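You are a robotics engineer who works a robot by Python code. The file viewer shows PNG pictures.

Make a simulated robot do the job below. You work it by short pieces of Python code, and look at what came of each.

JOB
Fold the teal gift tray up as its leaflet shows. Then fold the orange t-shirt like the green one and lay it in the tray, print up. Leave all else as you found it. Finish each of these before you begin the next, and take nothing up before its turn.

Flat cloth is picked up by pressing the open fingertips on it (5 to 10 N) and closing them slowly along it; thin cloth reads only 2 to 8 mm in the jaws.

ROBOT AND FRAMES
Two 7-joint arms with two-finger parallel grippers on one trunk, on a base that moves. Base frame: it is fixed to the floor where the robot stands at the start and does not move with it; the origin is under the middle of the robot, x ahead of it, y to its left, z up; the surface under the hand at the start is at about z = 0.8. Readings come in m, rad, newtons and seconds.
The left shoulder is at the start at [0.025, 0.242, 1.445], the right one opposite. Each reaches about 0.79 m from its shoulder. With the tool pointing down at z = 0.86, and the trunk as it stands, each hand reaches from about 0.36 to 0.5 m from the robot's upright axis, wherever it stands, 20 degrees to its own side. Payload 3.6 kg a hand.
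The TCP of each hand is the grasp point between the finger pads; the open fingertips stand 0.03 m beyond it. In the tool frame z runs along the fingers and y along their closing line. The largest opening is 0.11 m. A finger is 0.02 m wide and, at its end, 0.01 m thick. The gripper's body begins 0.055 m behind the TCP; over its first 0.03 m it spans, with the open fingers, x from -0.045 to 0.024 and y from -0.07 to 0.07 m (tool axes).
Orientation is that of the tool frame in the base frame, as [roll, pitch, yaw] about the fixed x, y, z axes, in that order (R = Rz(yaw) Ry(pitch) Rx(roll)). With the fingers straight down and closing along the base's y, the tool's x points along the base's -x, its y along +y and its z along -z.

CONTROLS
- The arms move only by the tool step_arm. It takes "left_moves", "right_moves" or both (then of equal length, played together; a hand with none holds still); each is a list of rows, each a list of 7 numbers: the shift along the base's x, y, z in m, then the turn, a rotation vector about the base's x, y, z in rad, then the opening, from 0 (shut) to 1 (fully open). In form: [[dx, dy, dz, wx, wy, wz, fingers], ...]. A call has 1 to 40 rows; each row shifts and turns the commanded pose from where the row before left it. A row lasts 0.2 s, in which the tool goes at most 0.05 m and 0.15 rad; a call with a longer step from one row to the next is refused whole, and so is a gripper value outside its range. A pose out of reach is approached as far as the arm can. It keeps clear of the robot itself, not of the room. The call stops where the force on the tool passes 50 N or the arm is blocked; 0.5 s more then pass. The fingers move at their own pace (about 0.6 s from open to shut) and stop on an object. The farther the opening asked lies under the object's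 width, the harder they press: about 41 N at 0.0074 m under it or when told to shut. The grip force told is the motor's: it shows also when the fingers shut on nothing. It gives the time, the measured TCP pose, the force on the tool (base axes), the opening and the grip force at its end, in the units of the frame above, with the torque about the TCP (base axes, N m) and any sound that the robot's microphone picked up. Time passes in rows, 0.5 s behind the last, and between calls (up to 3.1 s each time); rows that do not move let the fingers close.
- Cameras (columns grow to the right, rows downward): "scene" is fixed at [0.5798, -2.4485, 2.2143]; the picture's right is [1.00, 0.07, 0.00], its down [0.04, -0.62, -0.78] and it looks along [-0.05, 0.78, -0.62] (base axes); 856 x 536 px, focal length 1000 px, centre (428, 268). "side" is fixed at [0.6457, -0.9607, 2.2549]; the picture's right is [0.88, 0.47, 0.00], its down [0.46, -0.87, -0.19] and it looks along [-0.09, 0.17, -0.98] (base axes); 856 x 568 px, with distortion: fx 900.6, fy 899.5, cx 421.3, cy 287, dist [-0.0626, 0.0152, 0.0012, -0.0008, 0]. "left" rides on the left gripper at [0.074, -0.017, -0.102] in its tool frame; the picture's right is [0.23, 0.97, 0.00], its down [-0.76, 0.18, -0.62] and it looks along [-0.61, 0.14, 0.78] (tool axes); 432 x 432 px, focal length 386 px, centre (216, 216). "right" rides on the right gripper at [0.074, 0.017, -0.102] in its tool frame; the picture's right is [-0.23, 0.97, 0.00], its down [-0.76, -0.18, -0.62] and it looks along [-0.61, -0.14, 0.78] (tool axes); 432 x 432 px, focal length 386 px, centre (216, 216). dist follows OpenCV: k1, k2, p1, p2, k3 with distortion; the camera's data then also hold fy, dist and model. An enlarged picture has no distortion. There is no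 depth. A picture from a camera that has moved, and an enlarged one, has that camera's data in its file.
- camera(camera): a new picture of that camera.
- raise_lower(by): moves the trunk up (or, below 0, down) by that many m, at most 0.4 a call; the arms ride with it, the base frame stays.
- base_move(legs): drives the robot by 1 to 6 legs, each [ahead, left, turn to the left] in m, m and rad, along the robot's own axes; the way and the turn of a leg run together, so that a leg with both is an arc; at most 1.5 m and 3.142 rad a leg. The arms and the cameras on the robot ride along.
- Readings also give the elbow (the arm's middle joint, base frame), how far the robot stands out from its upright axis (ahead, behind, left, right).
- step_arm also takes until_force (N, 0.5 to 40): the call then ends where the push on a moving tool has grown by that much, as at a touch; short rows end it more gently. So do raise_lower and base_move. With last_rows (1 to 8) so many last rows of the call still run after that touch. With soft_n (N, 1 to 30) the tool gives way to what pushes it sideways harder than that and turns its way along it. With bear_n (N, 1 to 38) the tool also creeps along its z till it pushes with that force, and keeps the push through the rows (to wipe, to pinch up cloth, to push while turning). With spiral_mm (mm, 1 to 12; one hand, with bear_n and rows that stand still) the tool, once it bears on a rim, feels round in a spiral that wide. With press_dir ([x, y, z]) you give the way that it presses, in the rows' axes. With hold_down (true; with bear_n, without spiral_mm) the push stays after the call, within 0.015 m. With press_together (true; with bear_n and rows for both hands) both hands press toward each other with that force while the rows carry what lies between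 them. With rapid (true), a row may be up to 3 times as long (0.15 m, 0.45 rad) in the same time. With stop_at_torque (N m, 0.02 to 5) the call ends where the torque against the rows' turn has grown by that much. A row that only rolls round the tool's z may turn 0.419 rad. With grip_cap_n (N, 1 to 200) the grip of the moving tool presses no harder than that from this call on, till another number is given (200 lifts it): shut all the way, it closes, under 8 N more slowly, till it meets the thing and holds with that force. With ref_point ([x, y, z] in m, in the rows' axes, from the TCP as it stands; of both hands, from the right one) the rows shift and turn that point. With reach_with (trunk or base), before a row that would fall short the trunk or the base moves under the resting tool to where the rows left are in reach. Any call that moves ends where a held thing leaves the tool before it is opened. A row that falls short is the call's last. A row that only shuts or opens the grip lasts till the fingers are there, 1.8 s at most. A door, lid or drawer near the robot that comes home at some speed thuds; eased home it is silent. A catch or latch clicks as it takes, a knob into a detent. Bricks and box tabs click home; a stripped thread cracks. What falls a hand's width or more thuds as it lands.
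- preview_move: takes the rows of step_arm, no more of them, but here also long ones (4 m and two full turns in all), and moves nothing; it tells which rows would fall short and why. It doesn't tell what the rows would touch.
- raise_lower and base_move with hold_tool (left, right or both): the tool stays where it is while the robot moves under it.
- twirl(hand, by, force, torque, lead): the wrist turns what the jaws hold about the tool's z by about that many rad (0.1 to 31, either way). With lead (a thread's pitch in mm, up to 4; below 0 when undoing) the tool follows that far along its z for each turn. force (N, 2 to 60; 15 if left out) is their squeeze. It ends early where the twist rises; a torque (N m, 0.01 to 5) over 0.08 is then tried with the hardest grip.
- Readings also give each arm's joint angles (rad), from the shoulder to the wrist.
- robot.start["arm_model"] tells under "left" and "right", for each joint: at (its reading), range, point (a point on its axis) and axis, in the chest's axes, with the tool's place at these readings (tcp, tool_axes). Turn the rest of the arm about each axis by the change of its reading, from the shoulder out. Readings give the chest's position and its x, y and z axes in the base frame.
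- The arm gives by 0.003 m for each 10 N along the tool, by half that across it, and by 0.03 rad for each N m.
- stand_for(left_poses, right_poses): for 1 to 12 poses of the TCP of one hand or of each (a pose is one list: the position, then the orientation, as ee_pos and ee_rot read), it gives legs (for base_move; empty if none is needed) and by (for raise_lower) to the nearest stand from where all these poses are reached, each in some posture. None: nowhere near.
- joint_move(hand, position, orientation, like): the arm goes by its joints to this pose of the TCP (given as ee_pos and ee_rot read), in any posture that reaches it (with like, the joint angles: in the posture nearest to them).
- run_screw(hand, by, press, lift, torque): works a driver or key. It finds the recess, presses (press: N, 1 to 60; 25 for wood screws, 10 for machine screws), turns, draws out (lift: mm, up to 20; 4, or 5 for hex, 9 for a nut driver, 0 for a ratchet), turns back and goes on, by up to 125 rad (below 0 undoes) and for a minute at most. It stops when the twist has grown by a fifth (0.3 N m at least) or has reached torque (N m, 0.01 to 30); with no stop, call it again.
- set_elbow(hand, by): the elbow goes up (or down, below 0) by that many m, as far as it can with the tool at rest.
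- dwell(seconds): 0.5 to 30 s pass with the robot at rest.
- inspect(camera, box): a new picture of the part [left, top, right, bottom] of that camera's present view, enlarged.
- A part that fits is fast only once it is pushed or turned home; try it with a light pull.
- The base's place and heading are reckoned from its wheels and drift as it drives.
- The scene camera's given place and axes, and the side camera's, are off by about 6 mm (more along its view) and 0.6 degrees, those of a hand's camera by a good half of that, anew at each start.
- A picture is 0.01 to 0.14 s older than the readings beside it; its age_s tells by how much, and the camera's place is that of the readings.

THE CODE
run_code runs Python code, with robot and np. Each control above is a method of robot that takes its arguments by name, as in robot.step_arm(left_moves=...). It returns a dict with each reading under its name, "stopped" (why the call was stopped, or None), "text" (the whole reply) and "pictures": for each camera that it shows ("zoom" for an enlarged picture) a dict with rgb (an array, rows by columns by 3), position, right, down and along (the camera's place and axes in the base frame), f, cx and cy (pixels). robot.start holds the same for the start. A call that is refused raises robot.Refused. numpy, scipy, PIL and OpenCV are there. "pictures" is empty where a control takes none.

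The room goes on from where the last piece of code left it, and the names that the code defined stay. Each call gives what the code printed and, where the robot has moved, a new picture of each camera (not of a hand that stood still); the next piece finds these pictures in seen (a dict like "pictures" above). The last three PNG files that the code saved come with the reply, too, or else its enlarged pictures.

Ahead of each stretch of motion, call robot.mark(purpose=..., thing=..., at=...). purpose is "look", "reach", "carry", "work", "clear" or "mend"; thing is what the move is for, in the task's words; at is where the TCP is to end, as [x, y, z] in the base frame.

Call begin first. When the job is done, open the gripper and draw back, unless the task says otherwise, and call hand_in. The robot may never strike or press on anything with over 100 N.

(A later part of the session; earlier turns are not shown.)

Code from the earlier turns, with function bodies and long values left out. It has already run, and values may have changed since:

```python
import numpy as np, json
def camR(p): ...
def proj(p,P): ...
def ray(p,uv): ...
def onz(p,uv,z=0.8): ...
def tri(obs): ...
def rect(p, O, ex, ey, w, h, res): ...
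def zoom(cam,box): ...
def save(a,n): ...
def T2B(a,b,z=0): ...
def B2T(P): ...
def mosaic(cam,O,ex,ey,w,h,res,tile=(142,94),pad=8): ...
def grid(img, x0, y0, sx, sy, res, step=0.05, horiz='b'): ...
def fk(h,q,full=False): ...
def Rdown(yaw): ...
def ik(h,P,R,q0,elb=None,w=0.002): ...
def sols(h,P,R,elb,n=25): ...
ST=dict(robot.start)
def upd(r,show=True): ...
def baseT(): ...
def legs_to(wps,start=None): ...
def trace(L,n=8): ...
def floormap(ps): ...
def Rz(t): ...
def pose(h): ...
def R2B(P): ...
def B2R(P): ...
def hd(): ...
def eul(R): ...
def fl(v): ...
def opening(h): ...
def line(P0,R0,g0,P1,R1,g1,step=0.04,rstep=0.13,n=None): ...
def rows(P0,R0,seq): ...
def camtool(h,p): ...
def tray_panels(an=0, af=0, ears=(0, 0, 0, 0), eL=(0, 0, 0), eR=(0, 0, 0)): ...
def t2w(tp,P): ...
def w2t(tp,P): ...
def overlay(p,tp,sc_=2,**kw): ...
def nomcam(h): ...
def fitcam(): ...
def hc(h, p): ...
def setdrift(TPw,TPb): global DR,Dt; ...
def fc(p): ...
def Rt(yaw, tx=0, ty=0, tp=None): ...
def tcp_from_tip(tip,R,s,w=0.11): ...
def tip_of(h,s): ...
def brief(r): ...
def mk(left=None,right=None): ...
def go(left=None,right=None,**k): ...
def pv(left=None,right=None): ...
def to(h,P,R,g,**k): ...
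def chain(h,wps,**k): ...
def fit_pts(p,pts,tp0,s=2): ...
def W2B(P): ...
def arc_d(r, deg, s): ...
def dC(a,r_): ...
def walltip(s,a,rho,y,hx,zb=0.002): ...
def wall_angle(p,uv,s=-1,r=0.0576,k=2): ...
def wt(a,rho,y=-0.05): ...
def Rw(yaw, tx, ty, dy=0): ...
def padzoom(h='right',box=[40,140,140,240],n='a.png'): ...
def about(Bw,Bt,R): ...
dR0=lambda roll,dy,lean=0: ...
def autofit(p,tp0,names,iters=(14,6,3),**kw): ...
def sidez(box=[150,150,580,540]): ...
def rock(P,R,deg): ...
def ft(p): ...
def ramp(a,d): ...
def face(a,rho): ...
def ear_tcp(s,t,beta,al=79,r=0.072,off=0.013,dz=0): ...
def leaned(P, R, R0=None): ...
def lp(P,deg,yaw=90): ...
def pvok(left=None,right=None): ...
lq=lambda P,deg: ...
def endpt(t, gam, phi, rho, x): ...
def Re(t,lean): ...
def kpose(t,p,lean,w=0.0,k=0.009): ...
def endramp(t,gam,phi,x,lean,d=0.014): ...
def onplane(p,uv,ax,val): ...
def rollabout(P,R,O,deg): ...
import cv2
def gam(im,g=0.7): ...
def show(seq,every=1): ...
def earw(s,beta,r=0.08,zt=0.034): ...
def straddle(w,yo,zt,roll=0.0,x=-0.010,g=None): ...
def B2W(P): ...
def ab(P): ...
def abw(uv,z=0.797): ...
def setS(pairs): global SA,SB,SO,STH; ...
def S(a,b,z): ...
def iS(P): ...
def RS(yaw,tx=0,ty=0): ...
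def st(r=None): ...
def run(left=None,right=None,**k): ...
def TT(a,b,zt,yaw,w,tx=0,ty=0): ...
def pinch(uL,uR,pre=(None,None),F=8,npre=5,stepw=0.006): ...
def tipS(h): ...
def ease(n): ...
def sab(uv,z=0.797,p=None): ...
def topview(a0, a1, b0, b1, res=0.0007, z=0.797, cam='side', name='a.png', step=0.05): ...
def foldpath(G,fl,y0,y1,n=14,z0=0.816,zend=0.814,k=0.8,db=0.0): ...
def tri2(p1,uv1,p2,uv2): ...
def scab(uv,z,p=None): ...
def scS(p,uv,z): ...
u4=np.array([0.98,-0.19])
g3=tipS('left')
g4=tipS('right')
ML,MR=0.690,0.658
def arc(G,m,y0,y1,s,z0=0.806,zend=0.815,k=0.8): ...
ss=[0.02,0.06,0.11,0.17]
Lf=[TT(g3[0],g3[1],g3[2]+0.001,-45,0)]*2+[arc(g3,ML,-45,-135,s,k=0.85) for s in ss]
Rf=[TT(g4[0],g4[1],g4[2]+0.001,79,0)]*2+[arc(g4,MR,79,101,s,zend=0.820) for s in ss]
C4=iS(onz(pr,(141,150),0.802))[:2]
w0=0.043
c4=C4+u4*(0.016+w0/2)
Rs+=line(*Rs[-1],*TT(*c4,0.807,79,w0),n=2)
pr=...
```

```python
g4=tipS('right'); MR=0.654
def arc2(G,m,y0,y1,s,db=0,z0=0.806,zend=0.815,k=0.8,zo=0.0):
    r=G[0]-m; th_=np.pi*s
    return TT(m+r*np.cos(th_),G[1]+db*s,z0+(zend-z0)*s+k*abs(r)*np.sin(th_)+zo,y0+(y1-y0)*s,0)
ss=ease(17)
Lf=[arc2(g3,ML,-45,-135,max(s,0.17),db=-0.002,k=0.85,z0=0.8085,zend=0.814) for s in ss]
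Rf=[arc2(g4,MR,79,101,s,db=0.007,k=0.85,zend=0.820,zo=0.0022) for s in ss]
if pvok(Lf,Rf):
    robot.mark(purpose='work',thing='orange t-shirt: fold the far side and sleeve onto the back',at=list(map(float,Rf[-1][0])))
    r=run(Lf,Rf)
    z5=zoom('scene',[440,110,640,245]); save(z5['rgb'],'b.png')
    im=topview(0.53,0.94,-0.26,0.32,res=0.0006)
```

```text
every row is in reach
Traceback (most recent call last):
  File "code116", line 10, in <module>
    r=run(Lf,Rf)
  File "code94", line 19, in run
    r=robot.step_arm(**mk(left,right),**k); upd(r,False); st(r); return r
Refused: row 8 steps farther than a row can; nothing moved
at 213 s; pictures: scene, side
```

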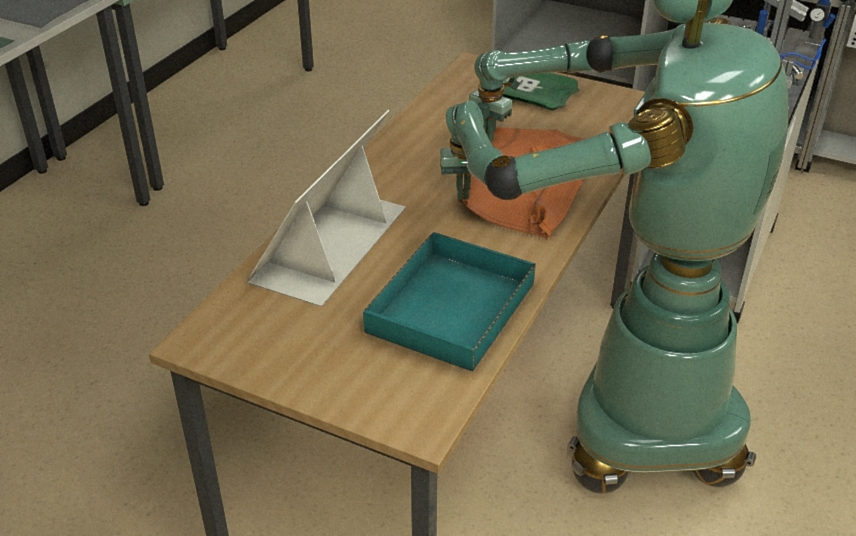

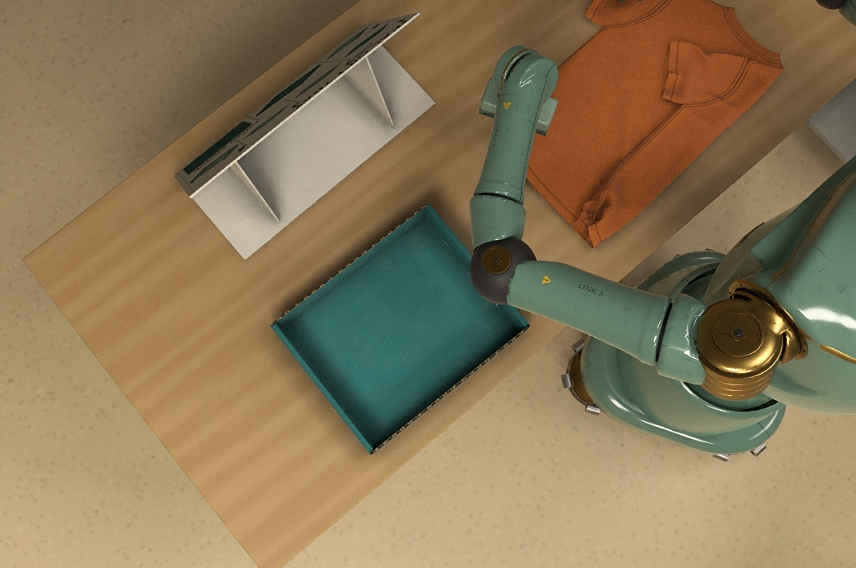

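```python
ss=ease(19)
Lf=[arc2(g3,ML,-45,-135,max(s,0.17),db=-0.002,k=0.85,z0=0.8085,zend=0.814) for s in ss]
Rf=[arc2(g4,MR,79,101,s,db=0.007,k=0.85,zend=0.820,zo=0.0022) for s in ss]
if pvok(Lf,Rf):
    robot.mark(purpose='work',thing='orange t-shirt: fold the far side and sleeve onto the back',at=list(map(float,Rf[-1][0])))
    r=run(Lf,Rf)
    z5=zoom('scene',[440,110,640,245]); save(z5['rgb'],'b.png')
    im=topview(0.53,0.94,-0.26,0.32,res=0.0006)
```

```text
every row is in reach
t 217.4 stopped None []
  left tip(a,b,z) [ 0.7482 -0.1841  0.8138] F(a,b,z) [-0.3  0.4  0. ] w 0.0036 gf 6.2
  right tip(a,b,z) [0.7414 0.1539 0.8186] F(a,b,z) [ 0.2 -0.1  0.1] w 0.0036 gf 13.7
  base [ 1.179 -0.023] -0.1
at 217 s; pictures: scene, right, left, side, b.png, a.png
```

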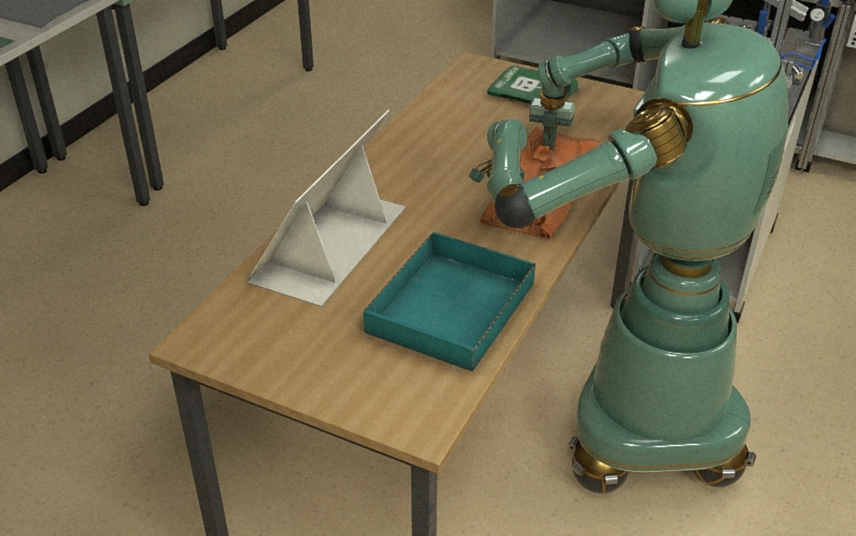

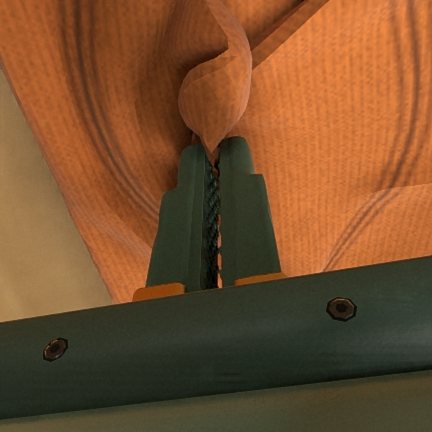

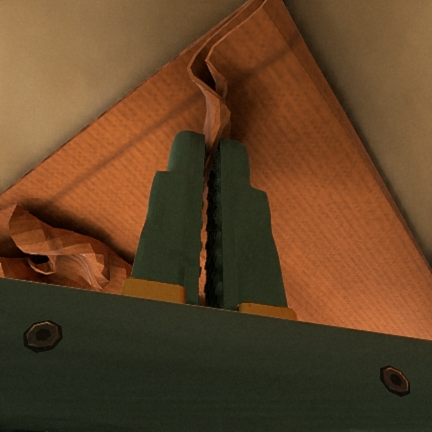

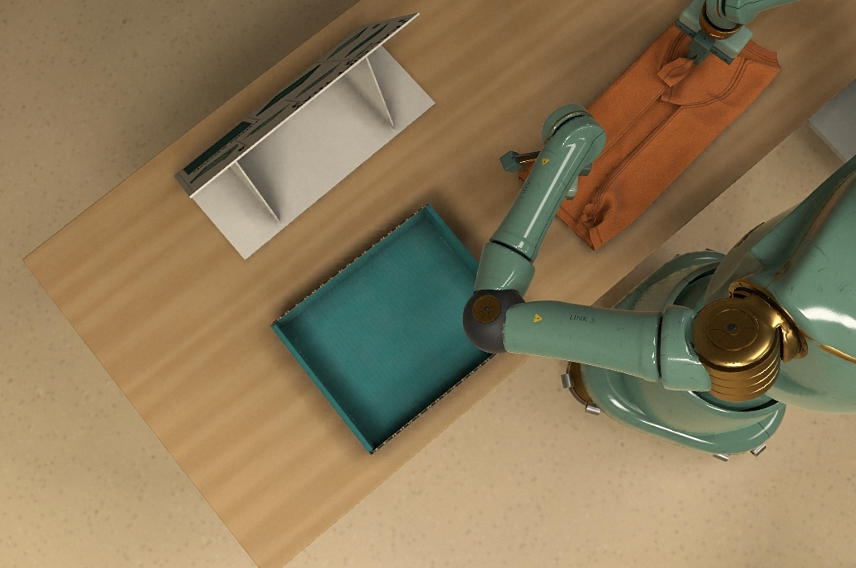

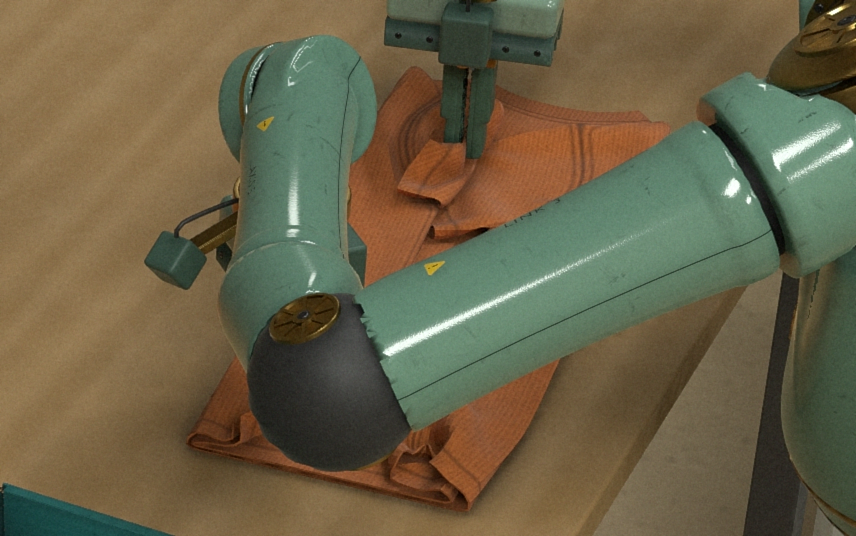

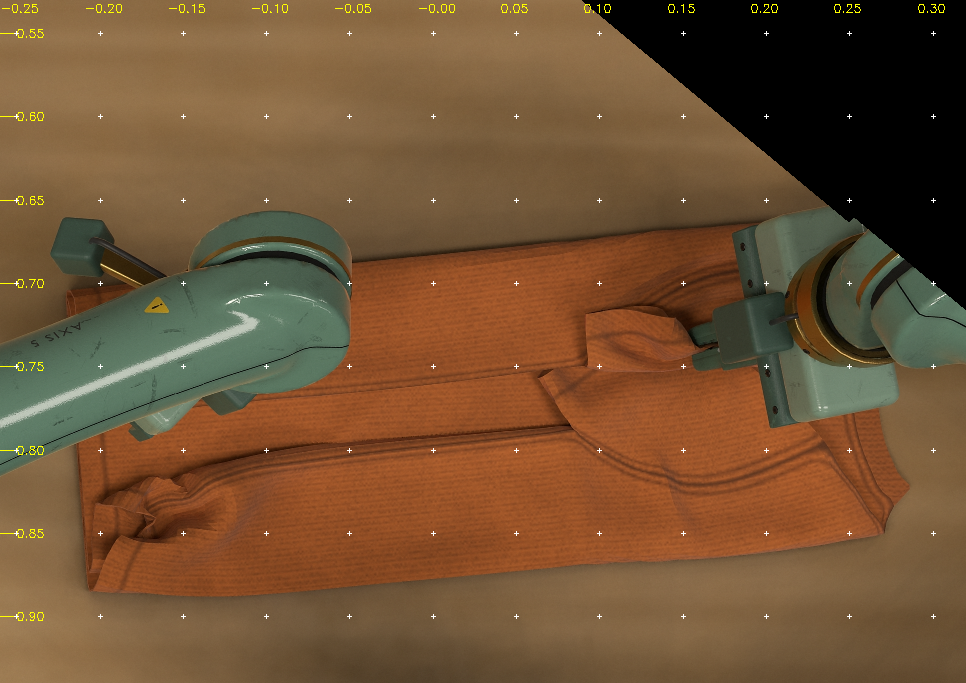

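```python
g3=tipS('left'); g4=tipS('right')
Rr_=[TT(g4[0]+da,g4[1]+db,z,101,w,tx=tx) for da,db,z,tx,w in [(0.003,0,0.818,-4,0),(0.010,-0.001,0.818,-9,0.016),(0.020,-0.003,0.818,-14,0.026),(0.036,-0.008,0.818,-15,0.026),(0.056,-0.010,0.818,-15,0.026),(0.078,-0.010,0.819,-15,0.026),(0.096,-0.008,0.828,-12,0.03),(0.105,-0.004,0.852,-6,0.036),(0.105,0,0.88,0,0.042)]]
Lr=[TT(g3[0]+s*0.75,g3[1]-s*0.66,z,-135,w,tx=-k*0.75,ty=k*0.66) for s,z,k,w in [(0,0.813,4,0),(0.005,0.813,9,0.016),(0.012,0.814,14,0.024),(0.022,0.8145,15,0.024),(0.034,0.8145,15,0.024),(0.047,0.815,15,0.024),(0.058,0.824,12,0.028),(0.064,0.850,6,0.036),(0.064,0.88,0,0.042)]]
if pvok(Lr,Rr_):
    robot.mark(purpose='clear',thing='orange t-shirt: let go of the far side, smoothing its corners',at=list(map(float,Rr_[-1][0])))
    r=run(Lr,Rr_)
    z5=zoom('scene',[460,110,640,245]); save(z5['rgb'],'b.png')
    im=topview(0.60,0.94,-0.26,0.32,res=0.0006)
```

```text
every row is in reach
t 219.6 stopped None []
  left tip(a,b,z) [ 0.7964 -0.2268  0.8804] F(a,b,z) [-0.7  0.3 -0.3] w 0.042 gf 0.0
  right tip(a,b,z) [0.8475 0.154  0.8794] F(a,b,z) [-0.6 -0.2  0.2] w 0.042 gf 0.0
  base [ 1.179 -0.023] -0.1
at 220 s; pictures: scene, right, left, side, b.png, a.png
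```

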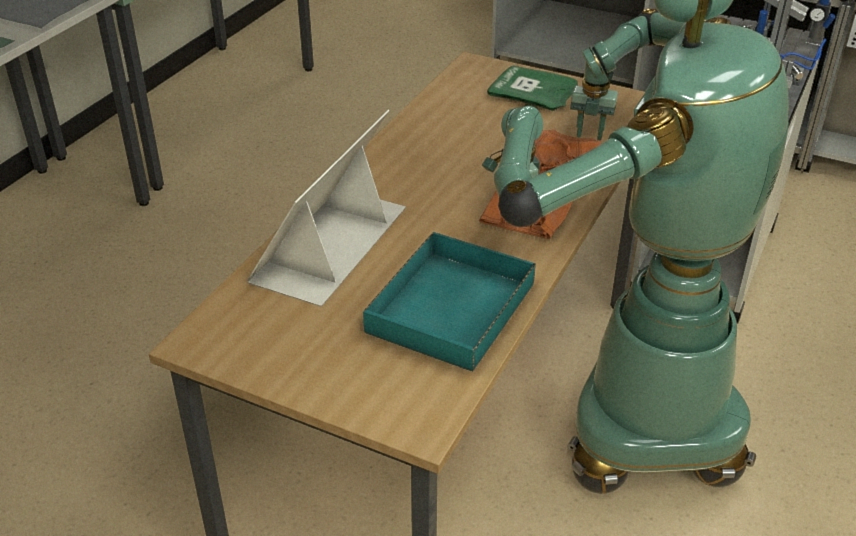

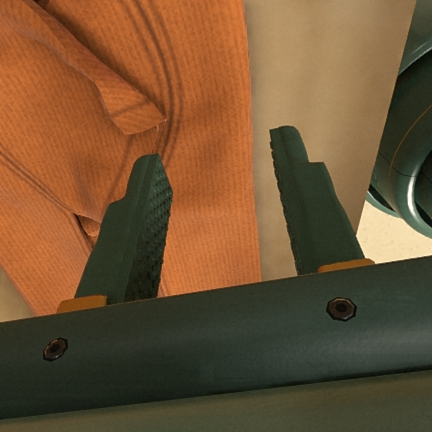

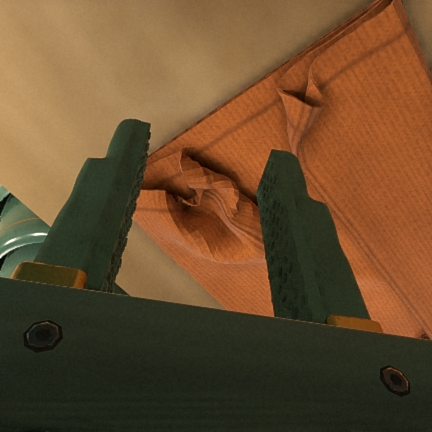

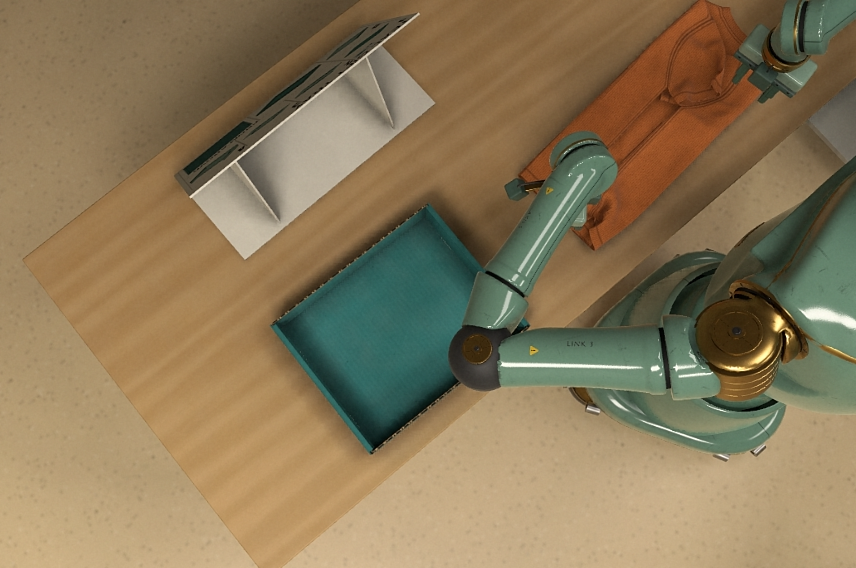

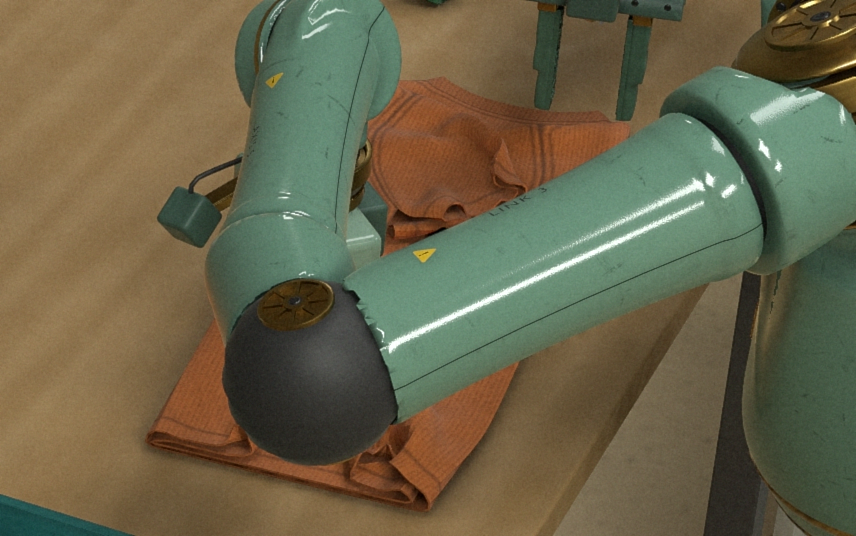

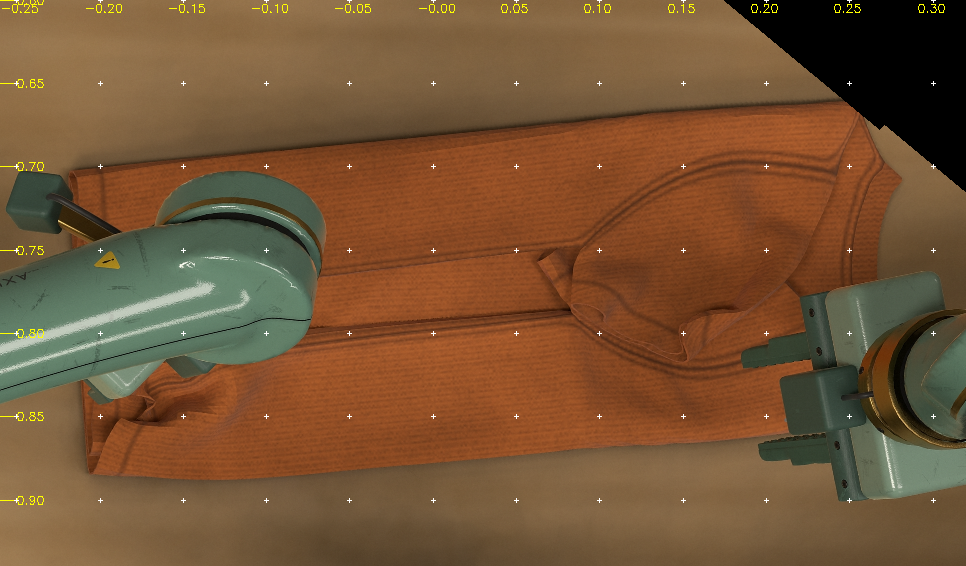

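```python
zg=zoom('scene',[470,50,600,125])
gp={n:scS(zg,uv,z) for n,uv,z in [('fold near',(115,295),0.812),('fold far',(278,125),0.82),('shoulder near',(535,405),0.818),('hem corner',(545,425),0.80),('collar1',(632,388),0.818),('collar2',(722,287),0.818),('shoulder far',(705,212),0.818)]}
for k,v in gp.items(): print(k,np.round(v,3))
H1=np.array([0.703,-0.218]); H2=np.array([0.885,-0.207]); ev=np.array([-0.080,0.997]); nv=np.array([0.997,0.080]); YW_=4.6
w0=0.045
def hp(h,s,z,w,off=(0,0),ty=0,dn=0):
    base=(H1+nv*0.018) if h=='left' else (H2-nv*0.019)
    p=base+ev*s+nv*dn+np.array(off)
    return TT(p[0],p[1],z,(YW_-180 if h=='left' else YW_),w,tx=(-5 if h=='left' else 12),ty=ty)
def halfpath(h,off=(0,0),s0=0.064,s1=0.395,n=20,z0=0.806,z1=0.822,k=0.78,zo=0):
    m=(s0+s1)/2; r=(s1-s0)/2
    return [hp(h,m-r*np.cos(np.pi*u),z0+(z1-z0)*u+k*r*np.sin(np.pi*u)+zo,0,off) for u in ease(n)]
bx=iS([*ST['robot x, y, heading'][:2],0])[:2]
for tgt in [(1.25,0.05),(1.25,0.09),(1.27,0.09),(1.23,0.07)]:
    off=bx-np.array(tgt)
    Ls=chain('left',[hp('left',0.0445,0.87,w0,off),hp('left',0.0445,0.803,w0,off)],step=0.1,rstep=0.4); Rs=chain('right',[hp('right',0.0445,0.87,w0,off),hp('right',0.0445,0.803,w0,off)],step=0.1,rstep=0.4)
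    n=max(len(Ls),len(Rs)); Ls+=[Ls[-1]]*(n-len(Ls)); Rs+=[Rs[-1]]*(n-len(Rs))
    print(tgt,n); pvok(Ls+halfpath('left',off,n=12),Rs+halfpath('right',off,n=12))
```

```text
fold near [0.46  0.369 0.812]
fold far [0.468 0.537 0.82 ]
shoulder near [0.665 0.348 0.818]
hem corner [0.665 0.365 0.8  ]
collar1 [0.697 0.381 0.818]
collar2 [0.701 0.484 0.818]
shoulder far [0.671 0.547 0.818]
(1.25, 0.05) 6
left hand would fall short: row 15, 16, 17, 18 (row 15: joint 2 at its end (1 is at the shoulder); short by 0.039 m and 0.0 rad; the last pose is in reach with the trunk moved by -0.25 m; with reach_with the robot looks for a place from which the rows are in reach)
right hand would fall short: row 5, 6 (row 5: joint 2 at its end (1 is at the shoulder); short by 0.013 m and 0.052 rad; another posture of the arm reaches the last pose; with reach_with the robot looks for a place from which the rows are in reach)
(1.25, 0.09) 6
left hand would fall short: row 16, 17, 18 (row 16: joint 2 at its end (1 is at the shoulder); short by 0.01 m and 0.0 rad; the last pose is in reach with the trunk moved by -0.15 m; with reach_with the robot looks for a place from which the rows are in reach)
right hand would fall short: row 5, 6, 7, 8, 9 (row 5: joint 2 at its end (1 is at the shoulder); short by 0.051 m and 0.175 rad; another posture of the arm reaches the last pose; with reach_with the robot looks for a place from which the rows are in reach)
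(1.27, 0.09) 6
left hand would fall short: row 15, 16, 17, 18 (row 15: joint 2 at its end (1 is at the shoulder); short by 0.022 m and 0.0 rad; the last pose is in reach with the trunk moved by -0.2 m; with reach_with the robot looks for a place from which the rows are in reach)
right hand would fall short: row 5, 6, 7, 8, 9 (row 5: joint 2 at its end (1 is at the shoulder); short by 0.052 m and 0.192 rad; another posture of the arm reaches the last pose; with reach_with the robot looks for a place from which the rows are in reach)
(1.23, 0.07) 6
left hand would fall short: row 16, 17, 18 (row 16: joint 2 at its end (1 is at the shoulder); short by 0.006 m and 0.0 rad; the last pose is in reach with the trunk moved by -0.15 m; with reach_with the robot looks for a place from which the rows are in reach)
right hand would fall short: row 5, 6, 7, 8 (row 5: joint 2 at its end (1 is at the shoulder); short by 0.032 m and 0.122 rad; another posture of the arm reaches the last pose; with reach_with the robot looks for a place from which the rows are in reach)
at 220 s; pictures: scene, side, 522_zoom.png
```

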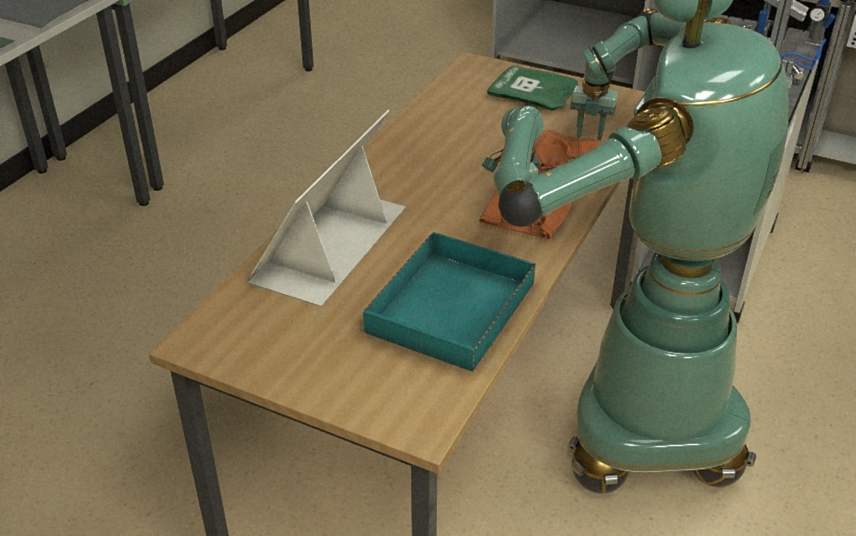

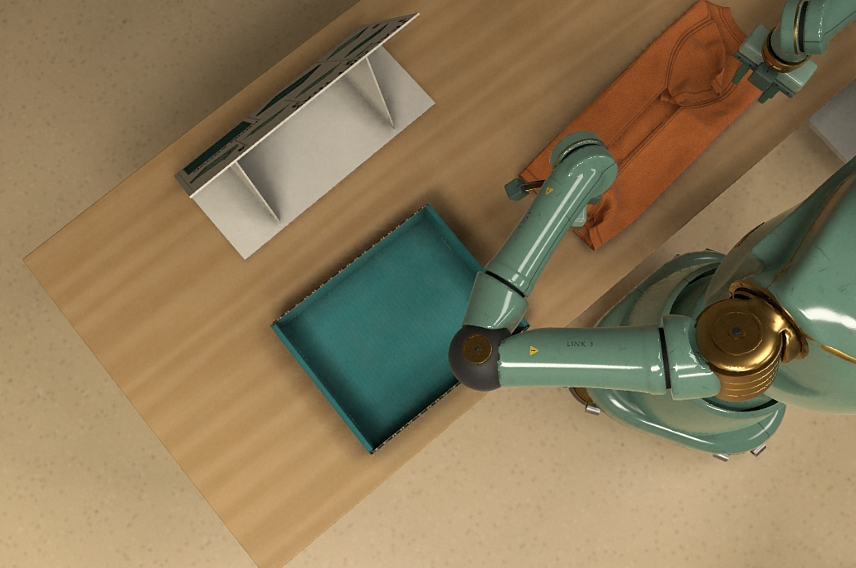

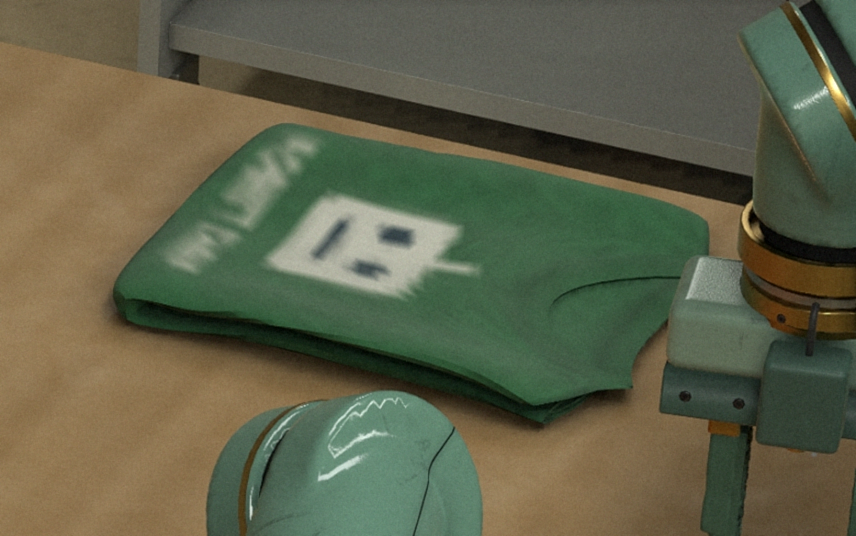

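```python
off=np.array([-0.07,0.0])
def eq(Ls,Rs):
    n=max(len(Ls),len(Rs)); return Ls+[Ls[-1]]*(n-len(Ls)),Rs+[Rs[-1]]*(n-len(Rs))
def appr(off):
    Ls=line(*pose('left'),opening('left'),*hp('left',0.0445,0.865,w0,off),n=8); Ls+=[Ls[-1]]*5
    Rs=line(*pose('right'),opening('right'),*hp('right',0.0445,0.865,w0,off),n=13)
    return Ls,Rs
up1=[(0.066,0.818),(0.074,0.842),(0.090,0.872),(0.114,0.902),(0.146,0.925)]
dn1=[(0.345,0.905),(0.368,0.878),(0.384,0.850),(0.392,0.824)]
Ls,Rs=appr(off)
o2=off-ev*0.17
L2=[hp('left',0.0445,0.803,w0,off)]+[hp('left',s,z,0,off) for s,z in up1]+[hp('left',s,z,0,o2) for s,z in dn1]+[hp('left',0.46,0.83,0.03,o2),hp('left',0.25,0.87,0.04,o2),hp('left',0.25,0.805,0.04,o2),hp('left',0.33,1.10,0,o2)]
R2=[hp('right',0.0445,0.803,w0,off)]+[hp('right',s,z,0,off) for s,z in up1]+[hp('right',s,z,0,o2) for s,z in dn1]+[hp('right',0.46,0.83,0.03,o2),hp('right',0.25,0.87,0.04,o2),hp('right',0.25,0.805,0.04,o2),hp('right',0.33,1.10,0,o2)]
print(len(Ls),len(L2)); pvok(Ls+L2,Rs+R2)
# closest approach of the two wrists
print(min(np.linalg.norm((a[0]-0.11*a[1][:,2])-(b[0]-0.11*b[1][:,2])) for a,b in zip(Ls+L2,Rs+R2)))
```

```text
13 14
left hand would fall short: row 24 (row 24: joint 2 at its end (1 is at the shoulder); short by 0.013 m and 0.0 rad; another posture of the arm reaches the last pose; with reach_with the robot looks for a place from which the rows are in reach)
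0.1866108410190579
at 220 s; pictures: scene, side
```

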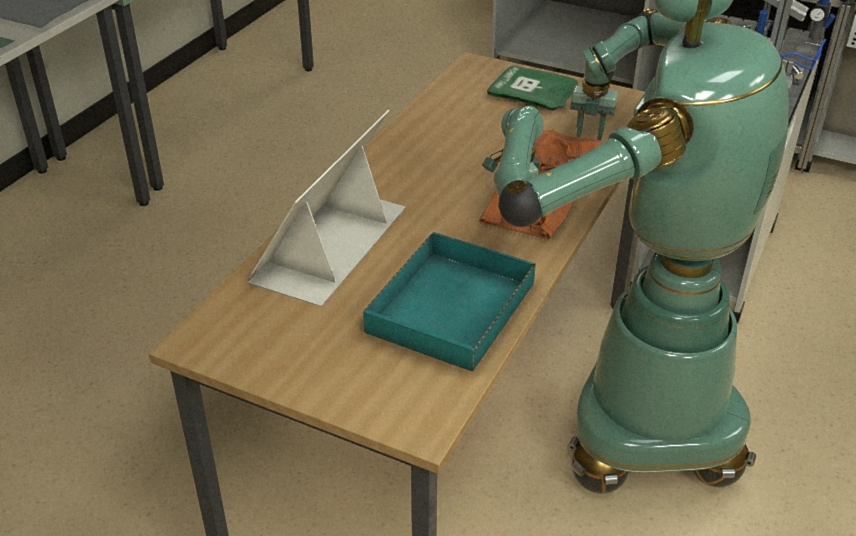

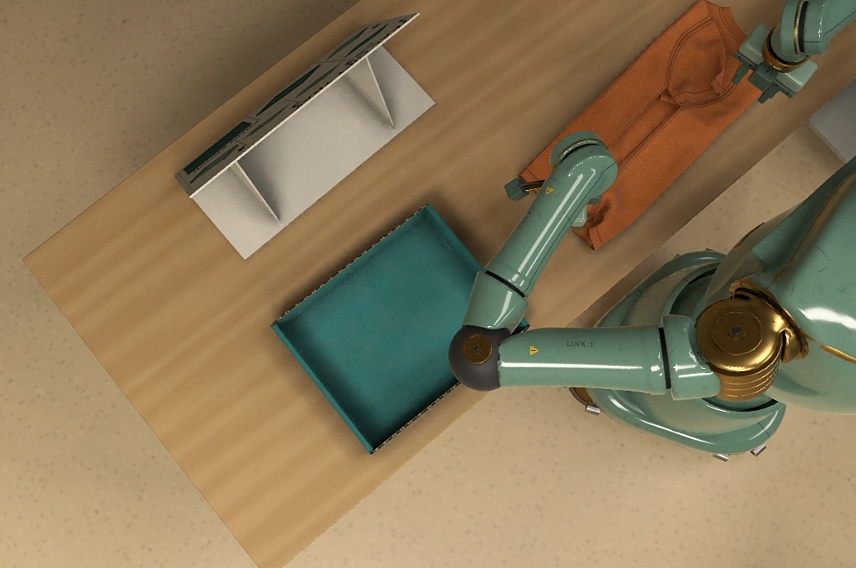

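```python
robot.mark(purpose='reach',thing='orange t-shirt: the two hem corners',at=list(map(float,hp('right',0.0445,0.85,w0)[0])))
r=robot.base_move(legs=[[-0.07,0,0]]); upd(r,False); st(r)
Ls=line(*pose('left'),opening('left'),*hp('left',0.0445,0.850,w0),n=9); Ls+=[Ls[-1]]*4
Rs=line(*pose('right'),opening('right'),*hp('right',0.0445,0.850,w0),n=13)
if pvok(Ls,Rs):
    r=run(Ls,Rs)
```

```text
t 220.6 stopped None []
  left tip(a,b,z) [ 0.8651 -0.2269  0.8794] F(a,b,z) [-0.7 -0.1 -0.2] w 0.042 gf 0.0
  right tip(a,b,z) [0.9155 0.1539 0.879 ] F(a,b,z) [-0.2  0.   0. ] w 0.042 gf 0.1
  base [ 1.249 -0.027] 0.2
every row is in reach
t 223.7 stopped None []
  left tip(a,b,z) [ 0.7194 -0.1723  0.8504] F(a,b,z) [0. 0. 0.] w 0.045 gf 0.1
  right tip(a,b,z) [ 0.8647 -0.164   0.8503] F(a,b,z) [ 0.1  0.2 -0.1] w 0.045 gf 0.0
  base [ 1.249 -0.027] 0.2
at 224 s; pictures: scene, right, left, side
```

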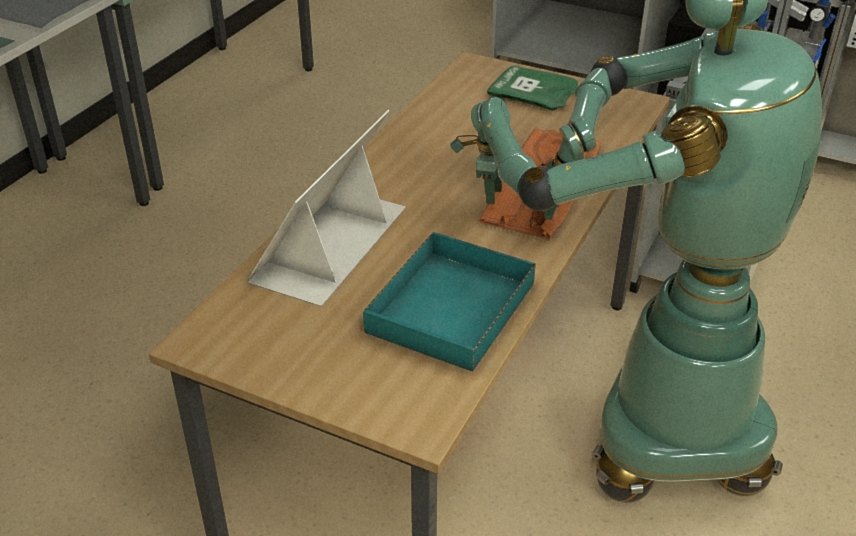

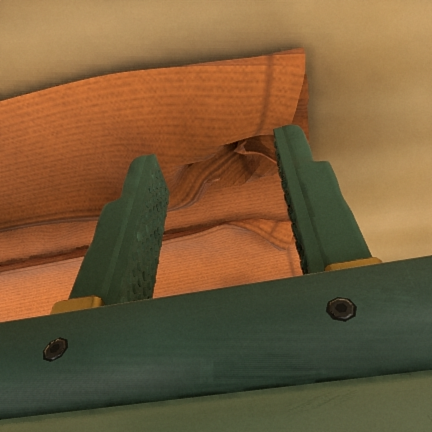

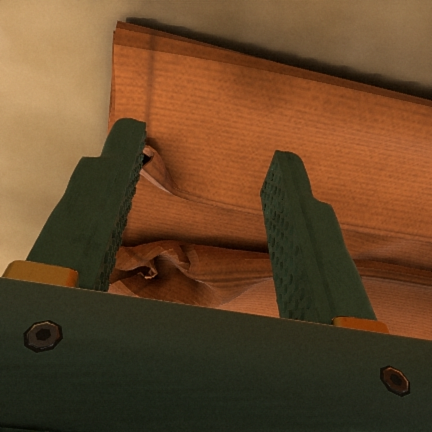

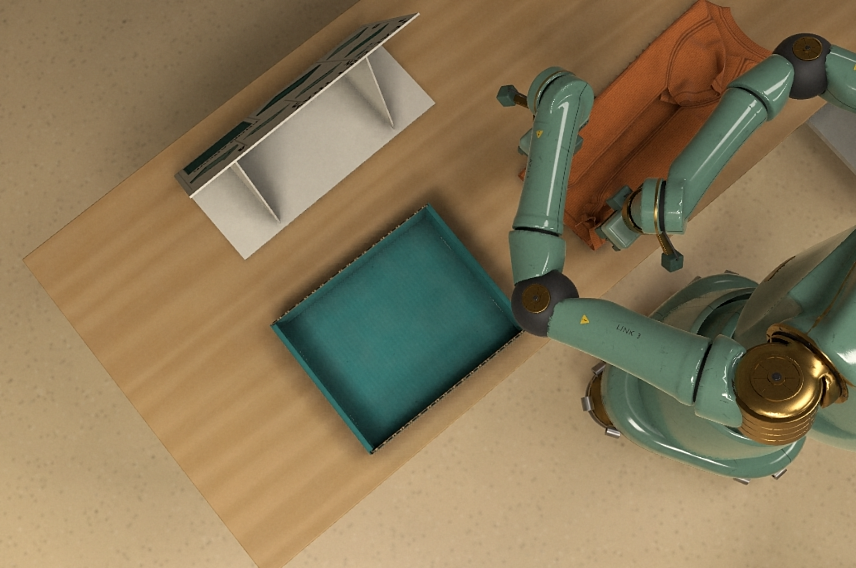

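```python
pl=hc('left',seen['left']); pr=hc('right',seen['right'])
print('far corner',iS(onz(pl,(117,22),0.802)),'edge',iS(onz(pl,(430,98),0.803)),'hem',iS(onz(pl,(108,130),0.802)))
print('near corner',iS(onz(pr,(305,48),0.805)),'edge',iS(onz(pr,(130,71),0.805)),iS(onz(pr,(2,102),0.805)),'hem',iS(onz(pr,(309,145),0.802)),'flap hem',iS(onz(pr,(293,122),0.815)))
def drawtips(p,T,z=None,sc=2):
    im=cv2.resize(gam(p['rgb'],0.75),None,fx=sc,fy=sc)
    P,R,g=T; w=g*0.11
    for s in (1,-1):
        q=[P+R@np.array([x,s*(w/2+y),0.03]) for x,y in [(-.01,0),(.01,0),(.01,.01),(-.01,.01)]]
        uv=np.array([np.ravel(proj(p,k)) for k in q])*sc
        cv2.polylines(im,[uv.astype(np.int32)],True,(255,255,0),1)
    return im
save(np.hstack([drawtips(pl,hp('left',0.0445,0.805,w0)),drawtips(pr,hp('right',0.0445,0.805,w0))]),'a.png')
```

```text
far corner [ 0.7009 -0.2176  0.802 ] edge [ 0.6886 -0.0804  0.803 ] hem [ 0.7516 -0.215   0.802 ]
near corner [ 0.8824 -0.2063  0.805 ] edge [ 0.8842 -0.1306  0.805 ] [ 0.8788 -0.0674  0.805 ] hem [ 0.8259 -0.2106  0.802 ] flap hem [ 0.8527 -0.2     0.815 ]
at 224 s; pictures: a.png
```

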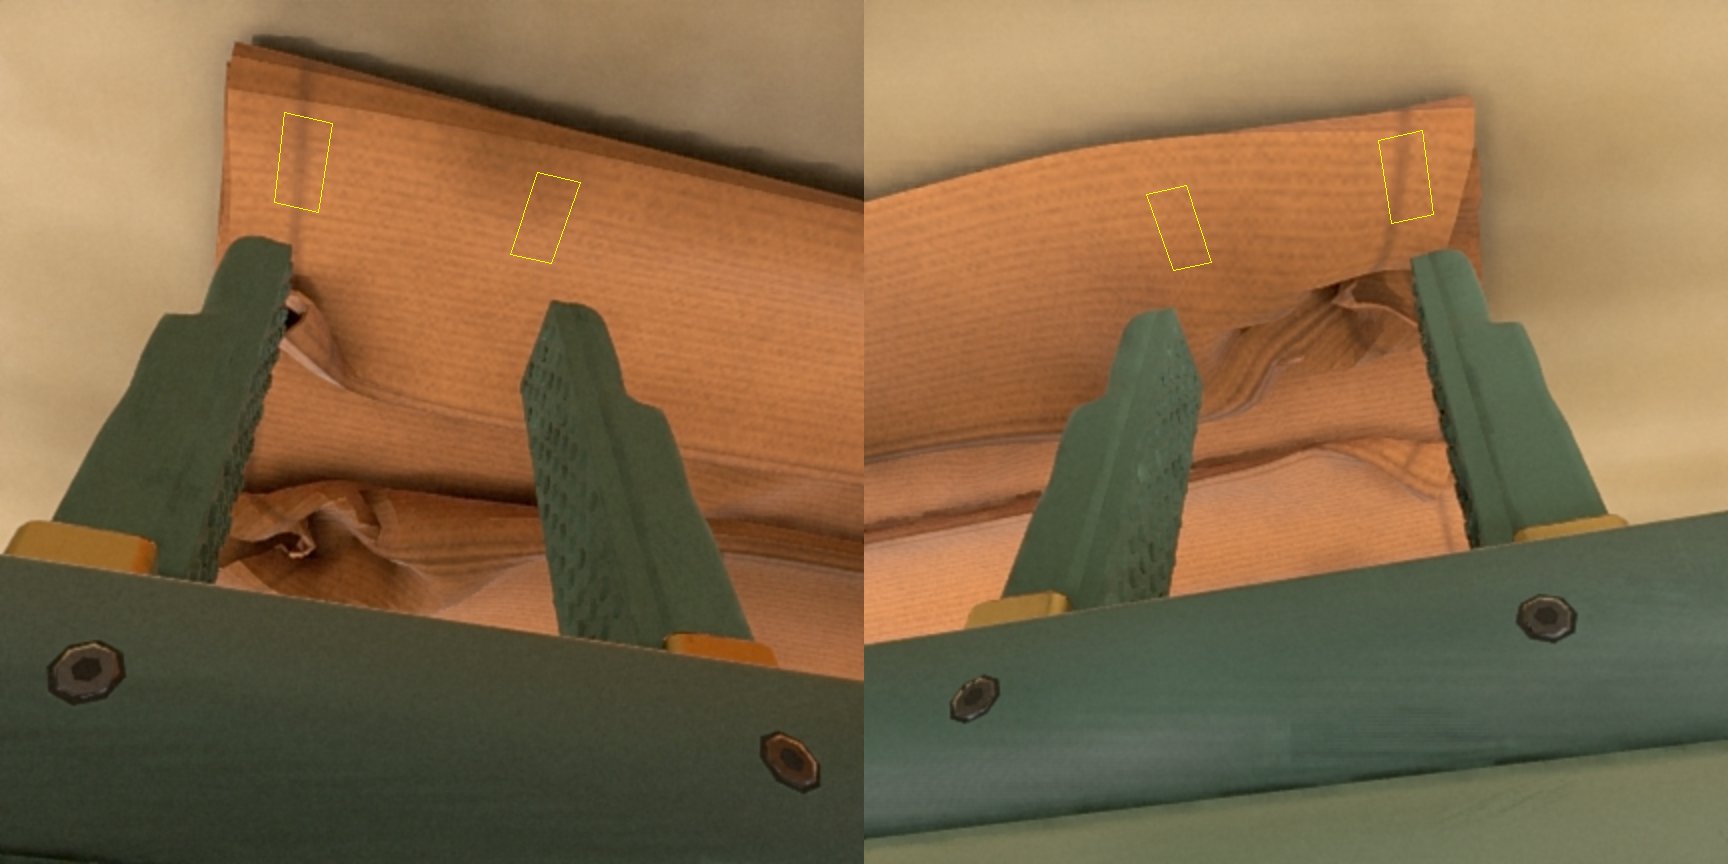

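```python
H1=np.array([0.701,-0.2176]); H2=np.array([0.8824,-0.2063])
Ls=line(*pose('left'),opening('left'),*hp('left',0.0415,0.811,w0),n=2); Rs=line(*pose('right'),opening('right'),*hp('right',0.0425,0.813,w0),n=2)
if pvok(Ls,Rs):
    robot.mark(purpose='reach',thing='orange t-shirt: the two hem corners',at=list(map(float,Rs[-1][0])))
    r=run(Ls,Rs)
    robot.mark(purpose='work',thing='orange t-shirt: pinch up the two hem corners',at=list(map(float,hp('right',0.061,0.805,0)[0])))
    r=pinch(ev,ev,npre=5,stepw=0.006)
    za=zoom('left',[110,30,310,230]); zb=zoom('right',[110,30,310,230])
    save(np.hstack([gam(za['rgb'],0.7),gam(zb['rgb'],0.7)]),'a.png')
    zc_=zoom('scene',[470,185,570,247]); save(gam(zc_['rgb'],0.8),'b.png')
```

```text
every row is in reach
t 224.5 stopped None []
  left tip(a,b,z) [ 0.7152 -0.1751  0.8111] F(a,b,z) [-0.6 -0.2  0.3] w 0.045 gf 0.1
  right tip(a,b,z) [ 0.8595 -0.1651  0.8132] F(a,b,z) [0.1 0.2 0.4] w 0.045 gf 0.1
  base [ 1.249 -0.027] 0.2
t 225.7 stopped None []
  left tip(a,b,z) [ 0.7163 -0.1744  0.8024] F(a,b,z) [ 1.3 -1.   6.7] w 0.045 gf 0.0
  right tip(a,b,z) [ 0.858  -0.1653  0.8048] F(a,b,z) [-0.3  1.1  6.6] w 0.0447 gf 0.1
  base [ 1.249 -0.027] 0.2
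t 227.7 stopped None []
  left tip(a,b,z) [ 0.7146 -0.1574  0.8018] F(a,b,z) [ 0.  -2.2  8.5] w 0.0042 gf 40.7
  right tip(a,b,z) [ 0.8559 -0.1478  0.8049] F(a,b,z) [ 0.9 -2.3  8.8] w 0.0045 gf 41.6
  base [ 1.249 -0.027] 0.2
at 228 s; pictures: scene, right, left, side, a.png, b.png
```

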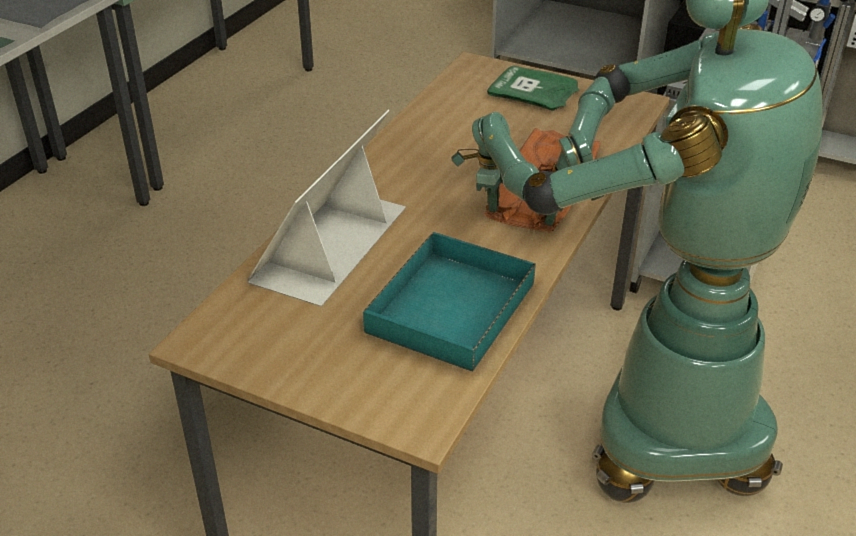

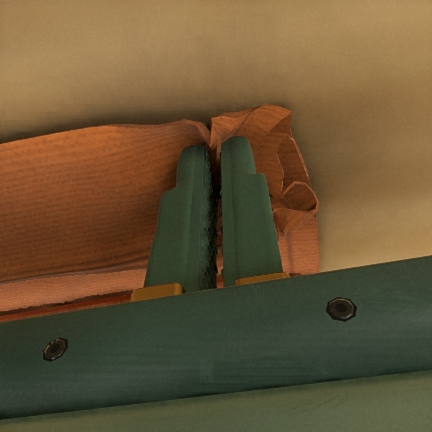

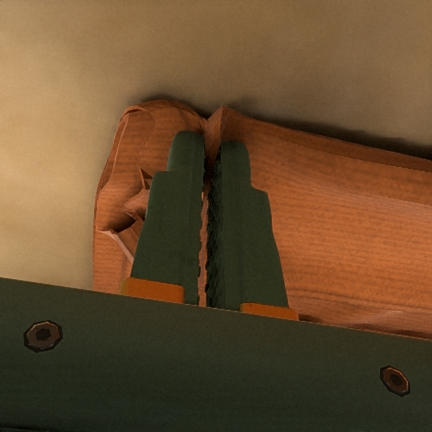

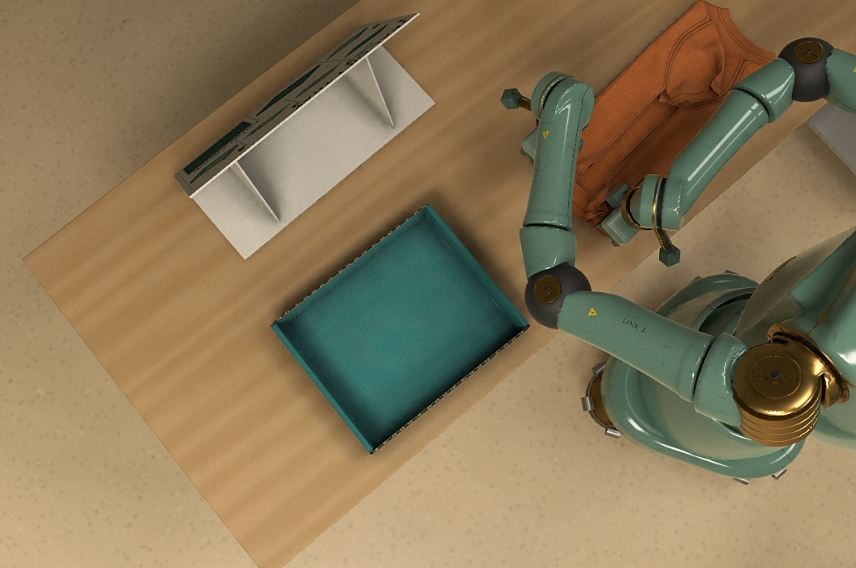

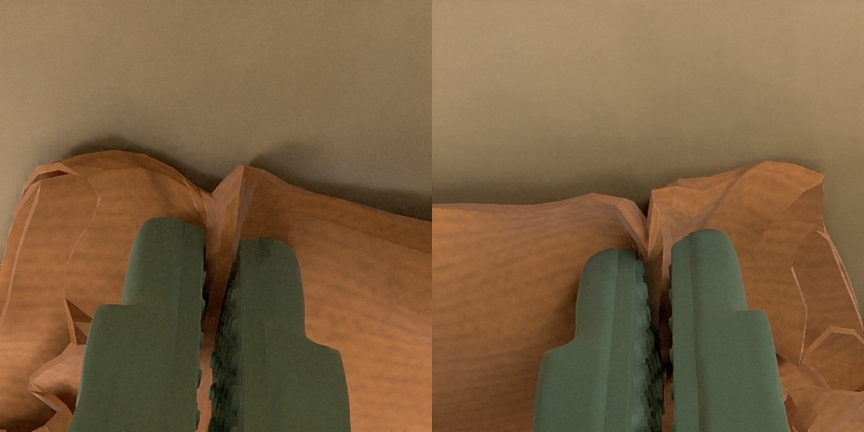

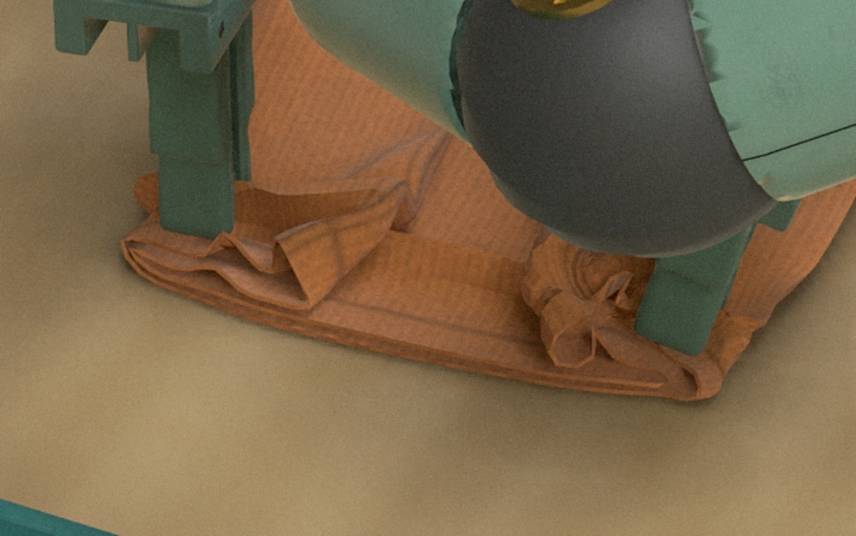

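```python
up1=[(0.061,0.815),(0.065,0.832),(0.074,0.856),(0.089,0.882),(0.108,0.906),(0.124,0.921),(0.135,0.928)]
Ls=[hp('left',s,z,0) for s,z in up1]; Rs=[hp('right',s,z+0.002,0) for s,z in up1]
if pvok(Ls,Rs):
    robot.mark(purpose='work',thing='orange t-shirt: fold it in half, hem up to the shoulders',at=list(map(float,hp('right',0.39,0.825,0)[0])))
    r=run(Ls,Rs)
    zc_=zoom('scene',[460,130,620,247]); save(gam(zc_['rgb'],0.8),'a.png')
    if min(ST['left_grip_width'],ST['right_grip_width'])>0.002:
        r=robot.base_move(legs=[[0.0149,-0.1945,0]]); upd(r,False); st(r)
        zc_=zoom('scene',[470,100,630,217]); save(gam(zc_['rgb'],0.8),'b.png')
        im=topview(0.60,0.94,-0.16,0.32,res=0.0006,name='c.png')
```

```text
every row is in reach
t 229.6 stopped None []
  left tip(a,b,z) [ 0.7084 -0.0805  0.9253] F(a,b,z) [ 0.  -0.1 -0.3] w 0.0042 gf 41.1
  right tip(a,b,z) [ 0.8518 -0.072   0.9269] F(a,b,z) [ 0.1  0.1 -0.1] w 0.0045 gf 41.0
  base [ 1.25  -0.027] 0.2
t 231.4 stopped None []
  left tip(a,b,z) [0.6951 0.1171 0.9253] F(a,b,z) [-0.1  0.1 -0.3] w 0.0042 gf 40.9
  right tip(a,b,z) [0.8386 0.1254 0.9265] F(a,b,z) [-0.1 -0.2 -0.4] w 0.0045 gf 41.3
  base [1.234 0.177] 0.2
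at 232 s; pictures: scene, right, left, side, a.png, b.png, c.png
```

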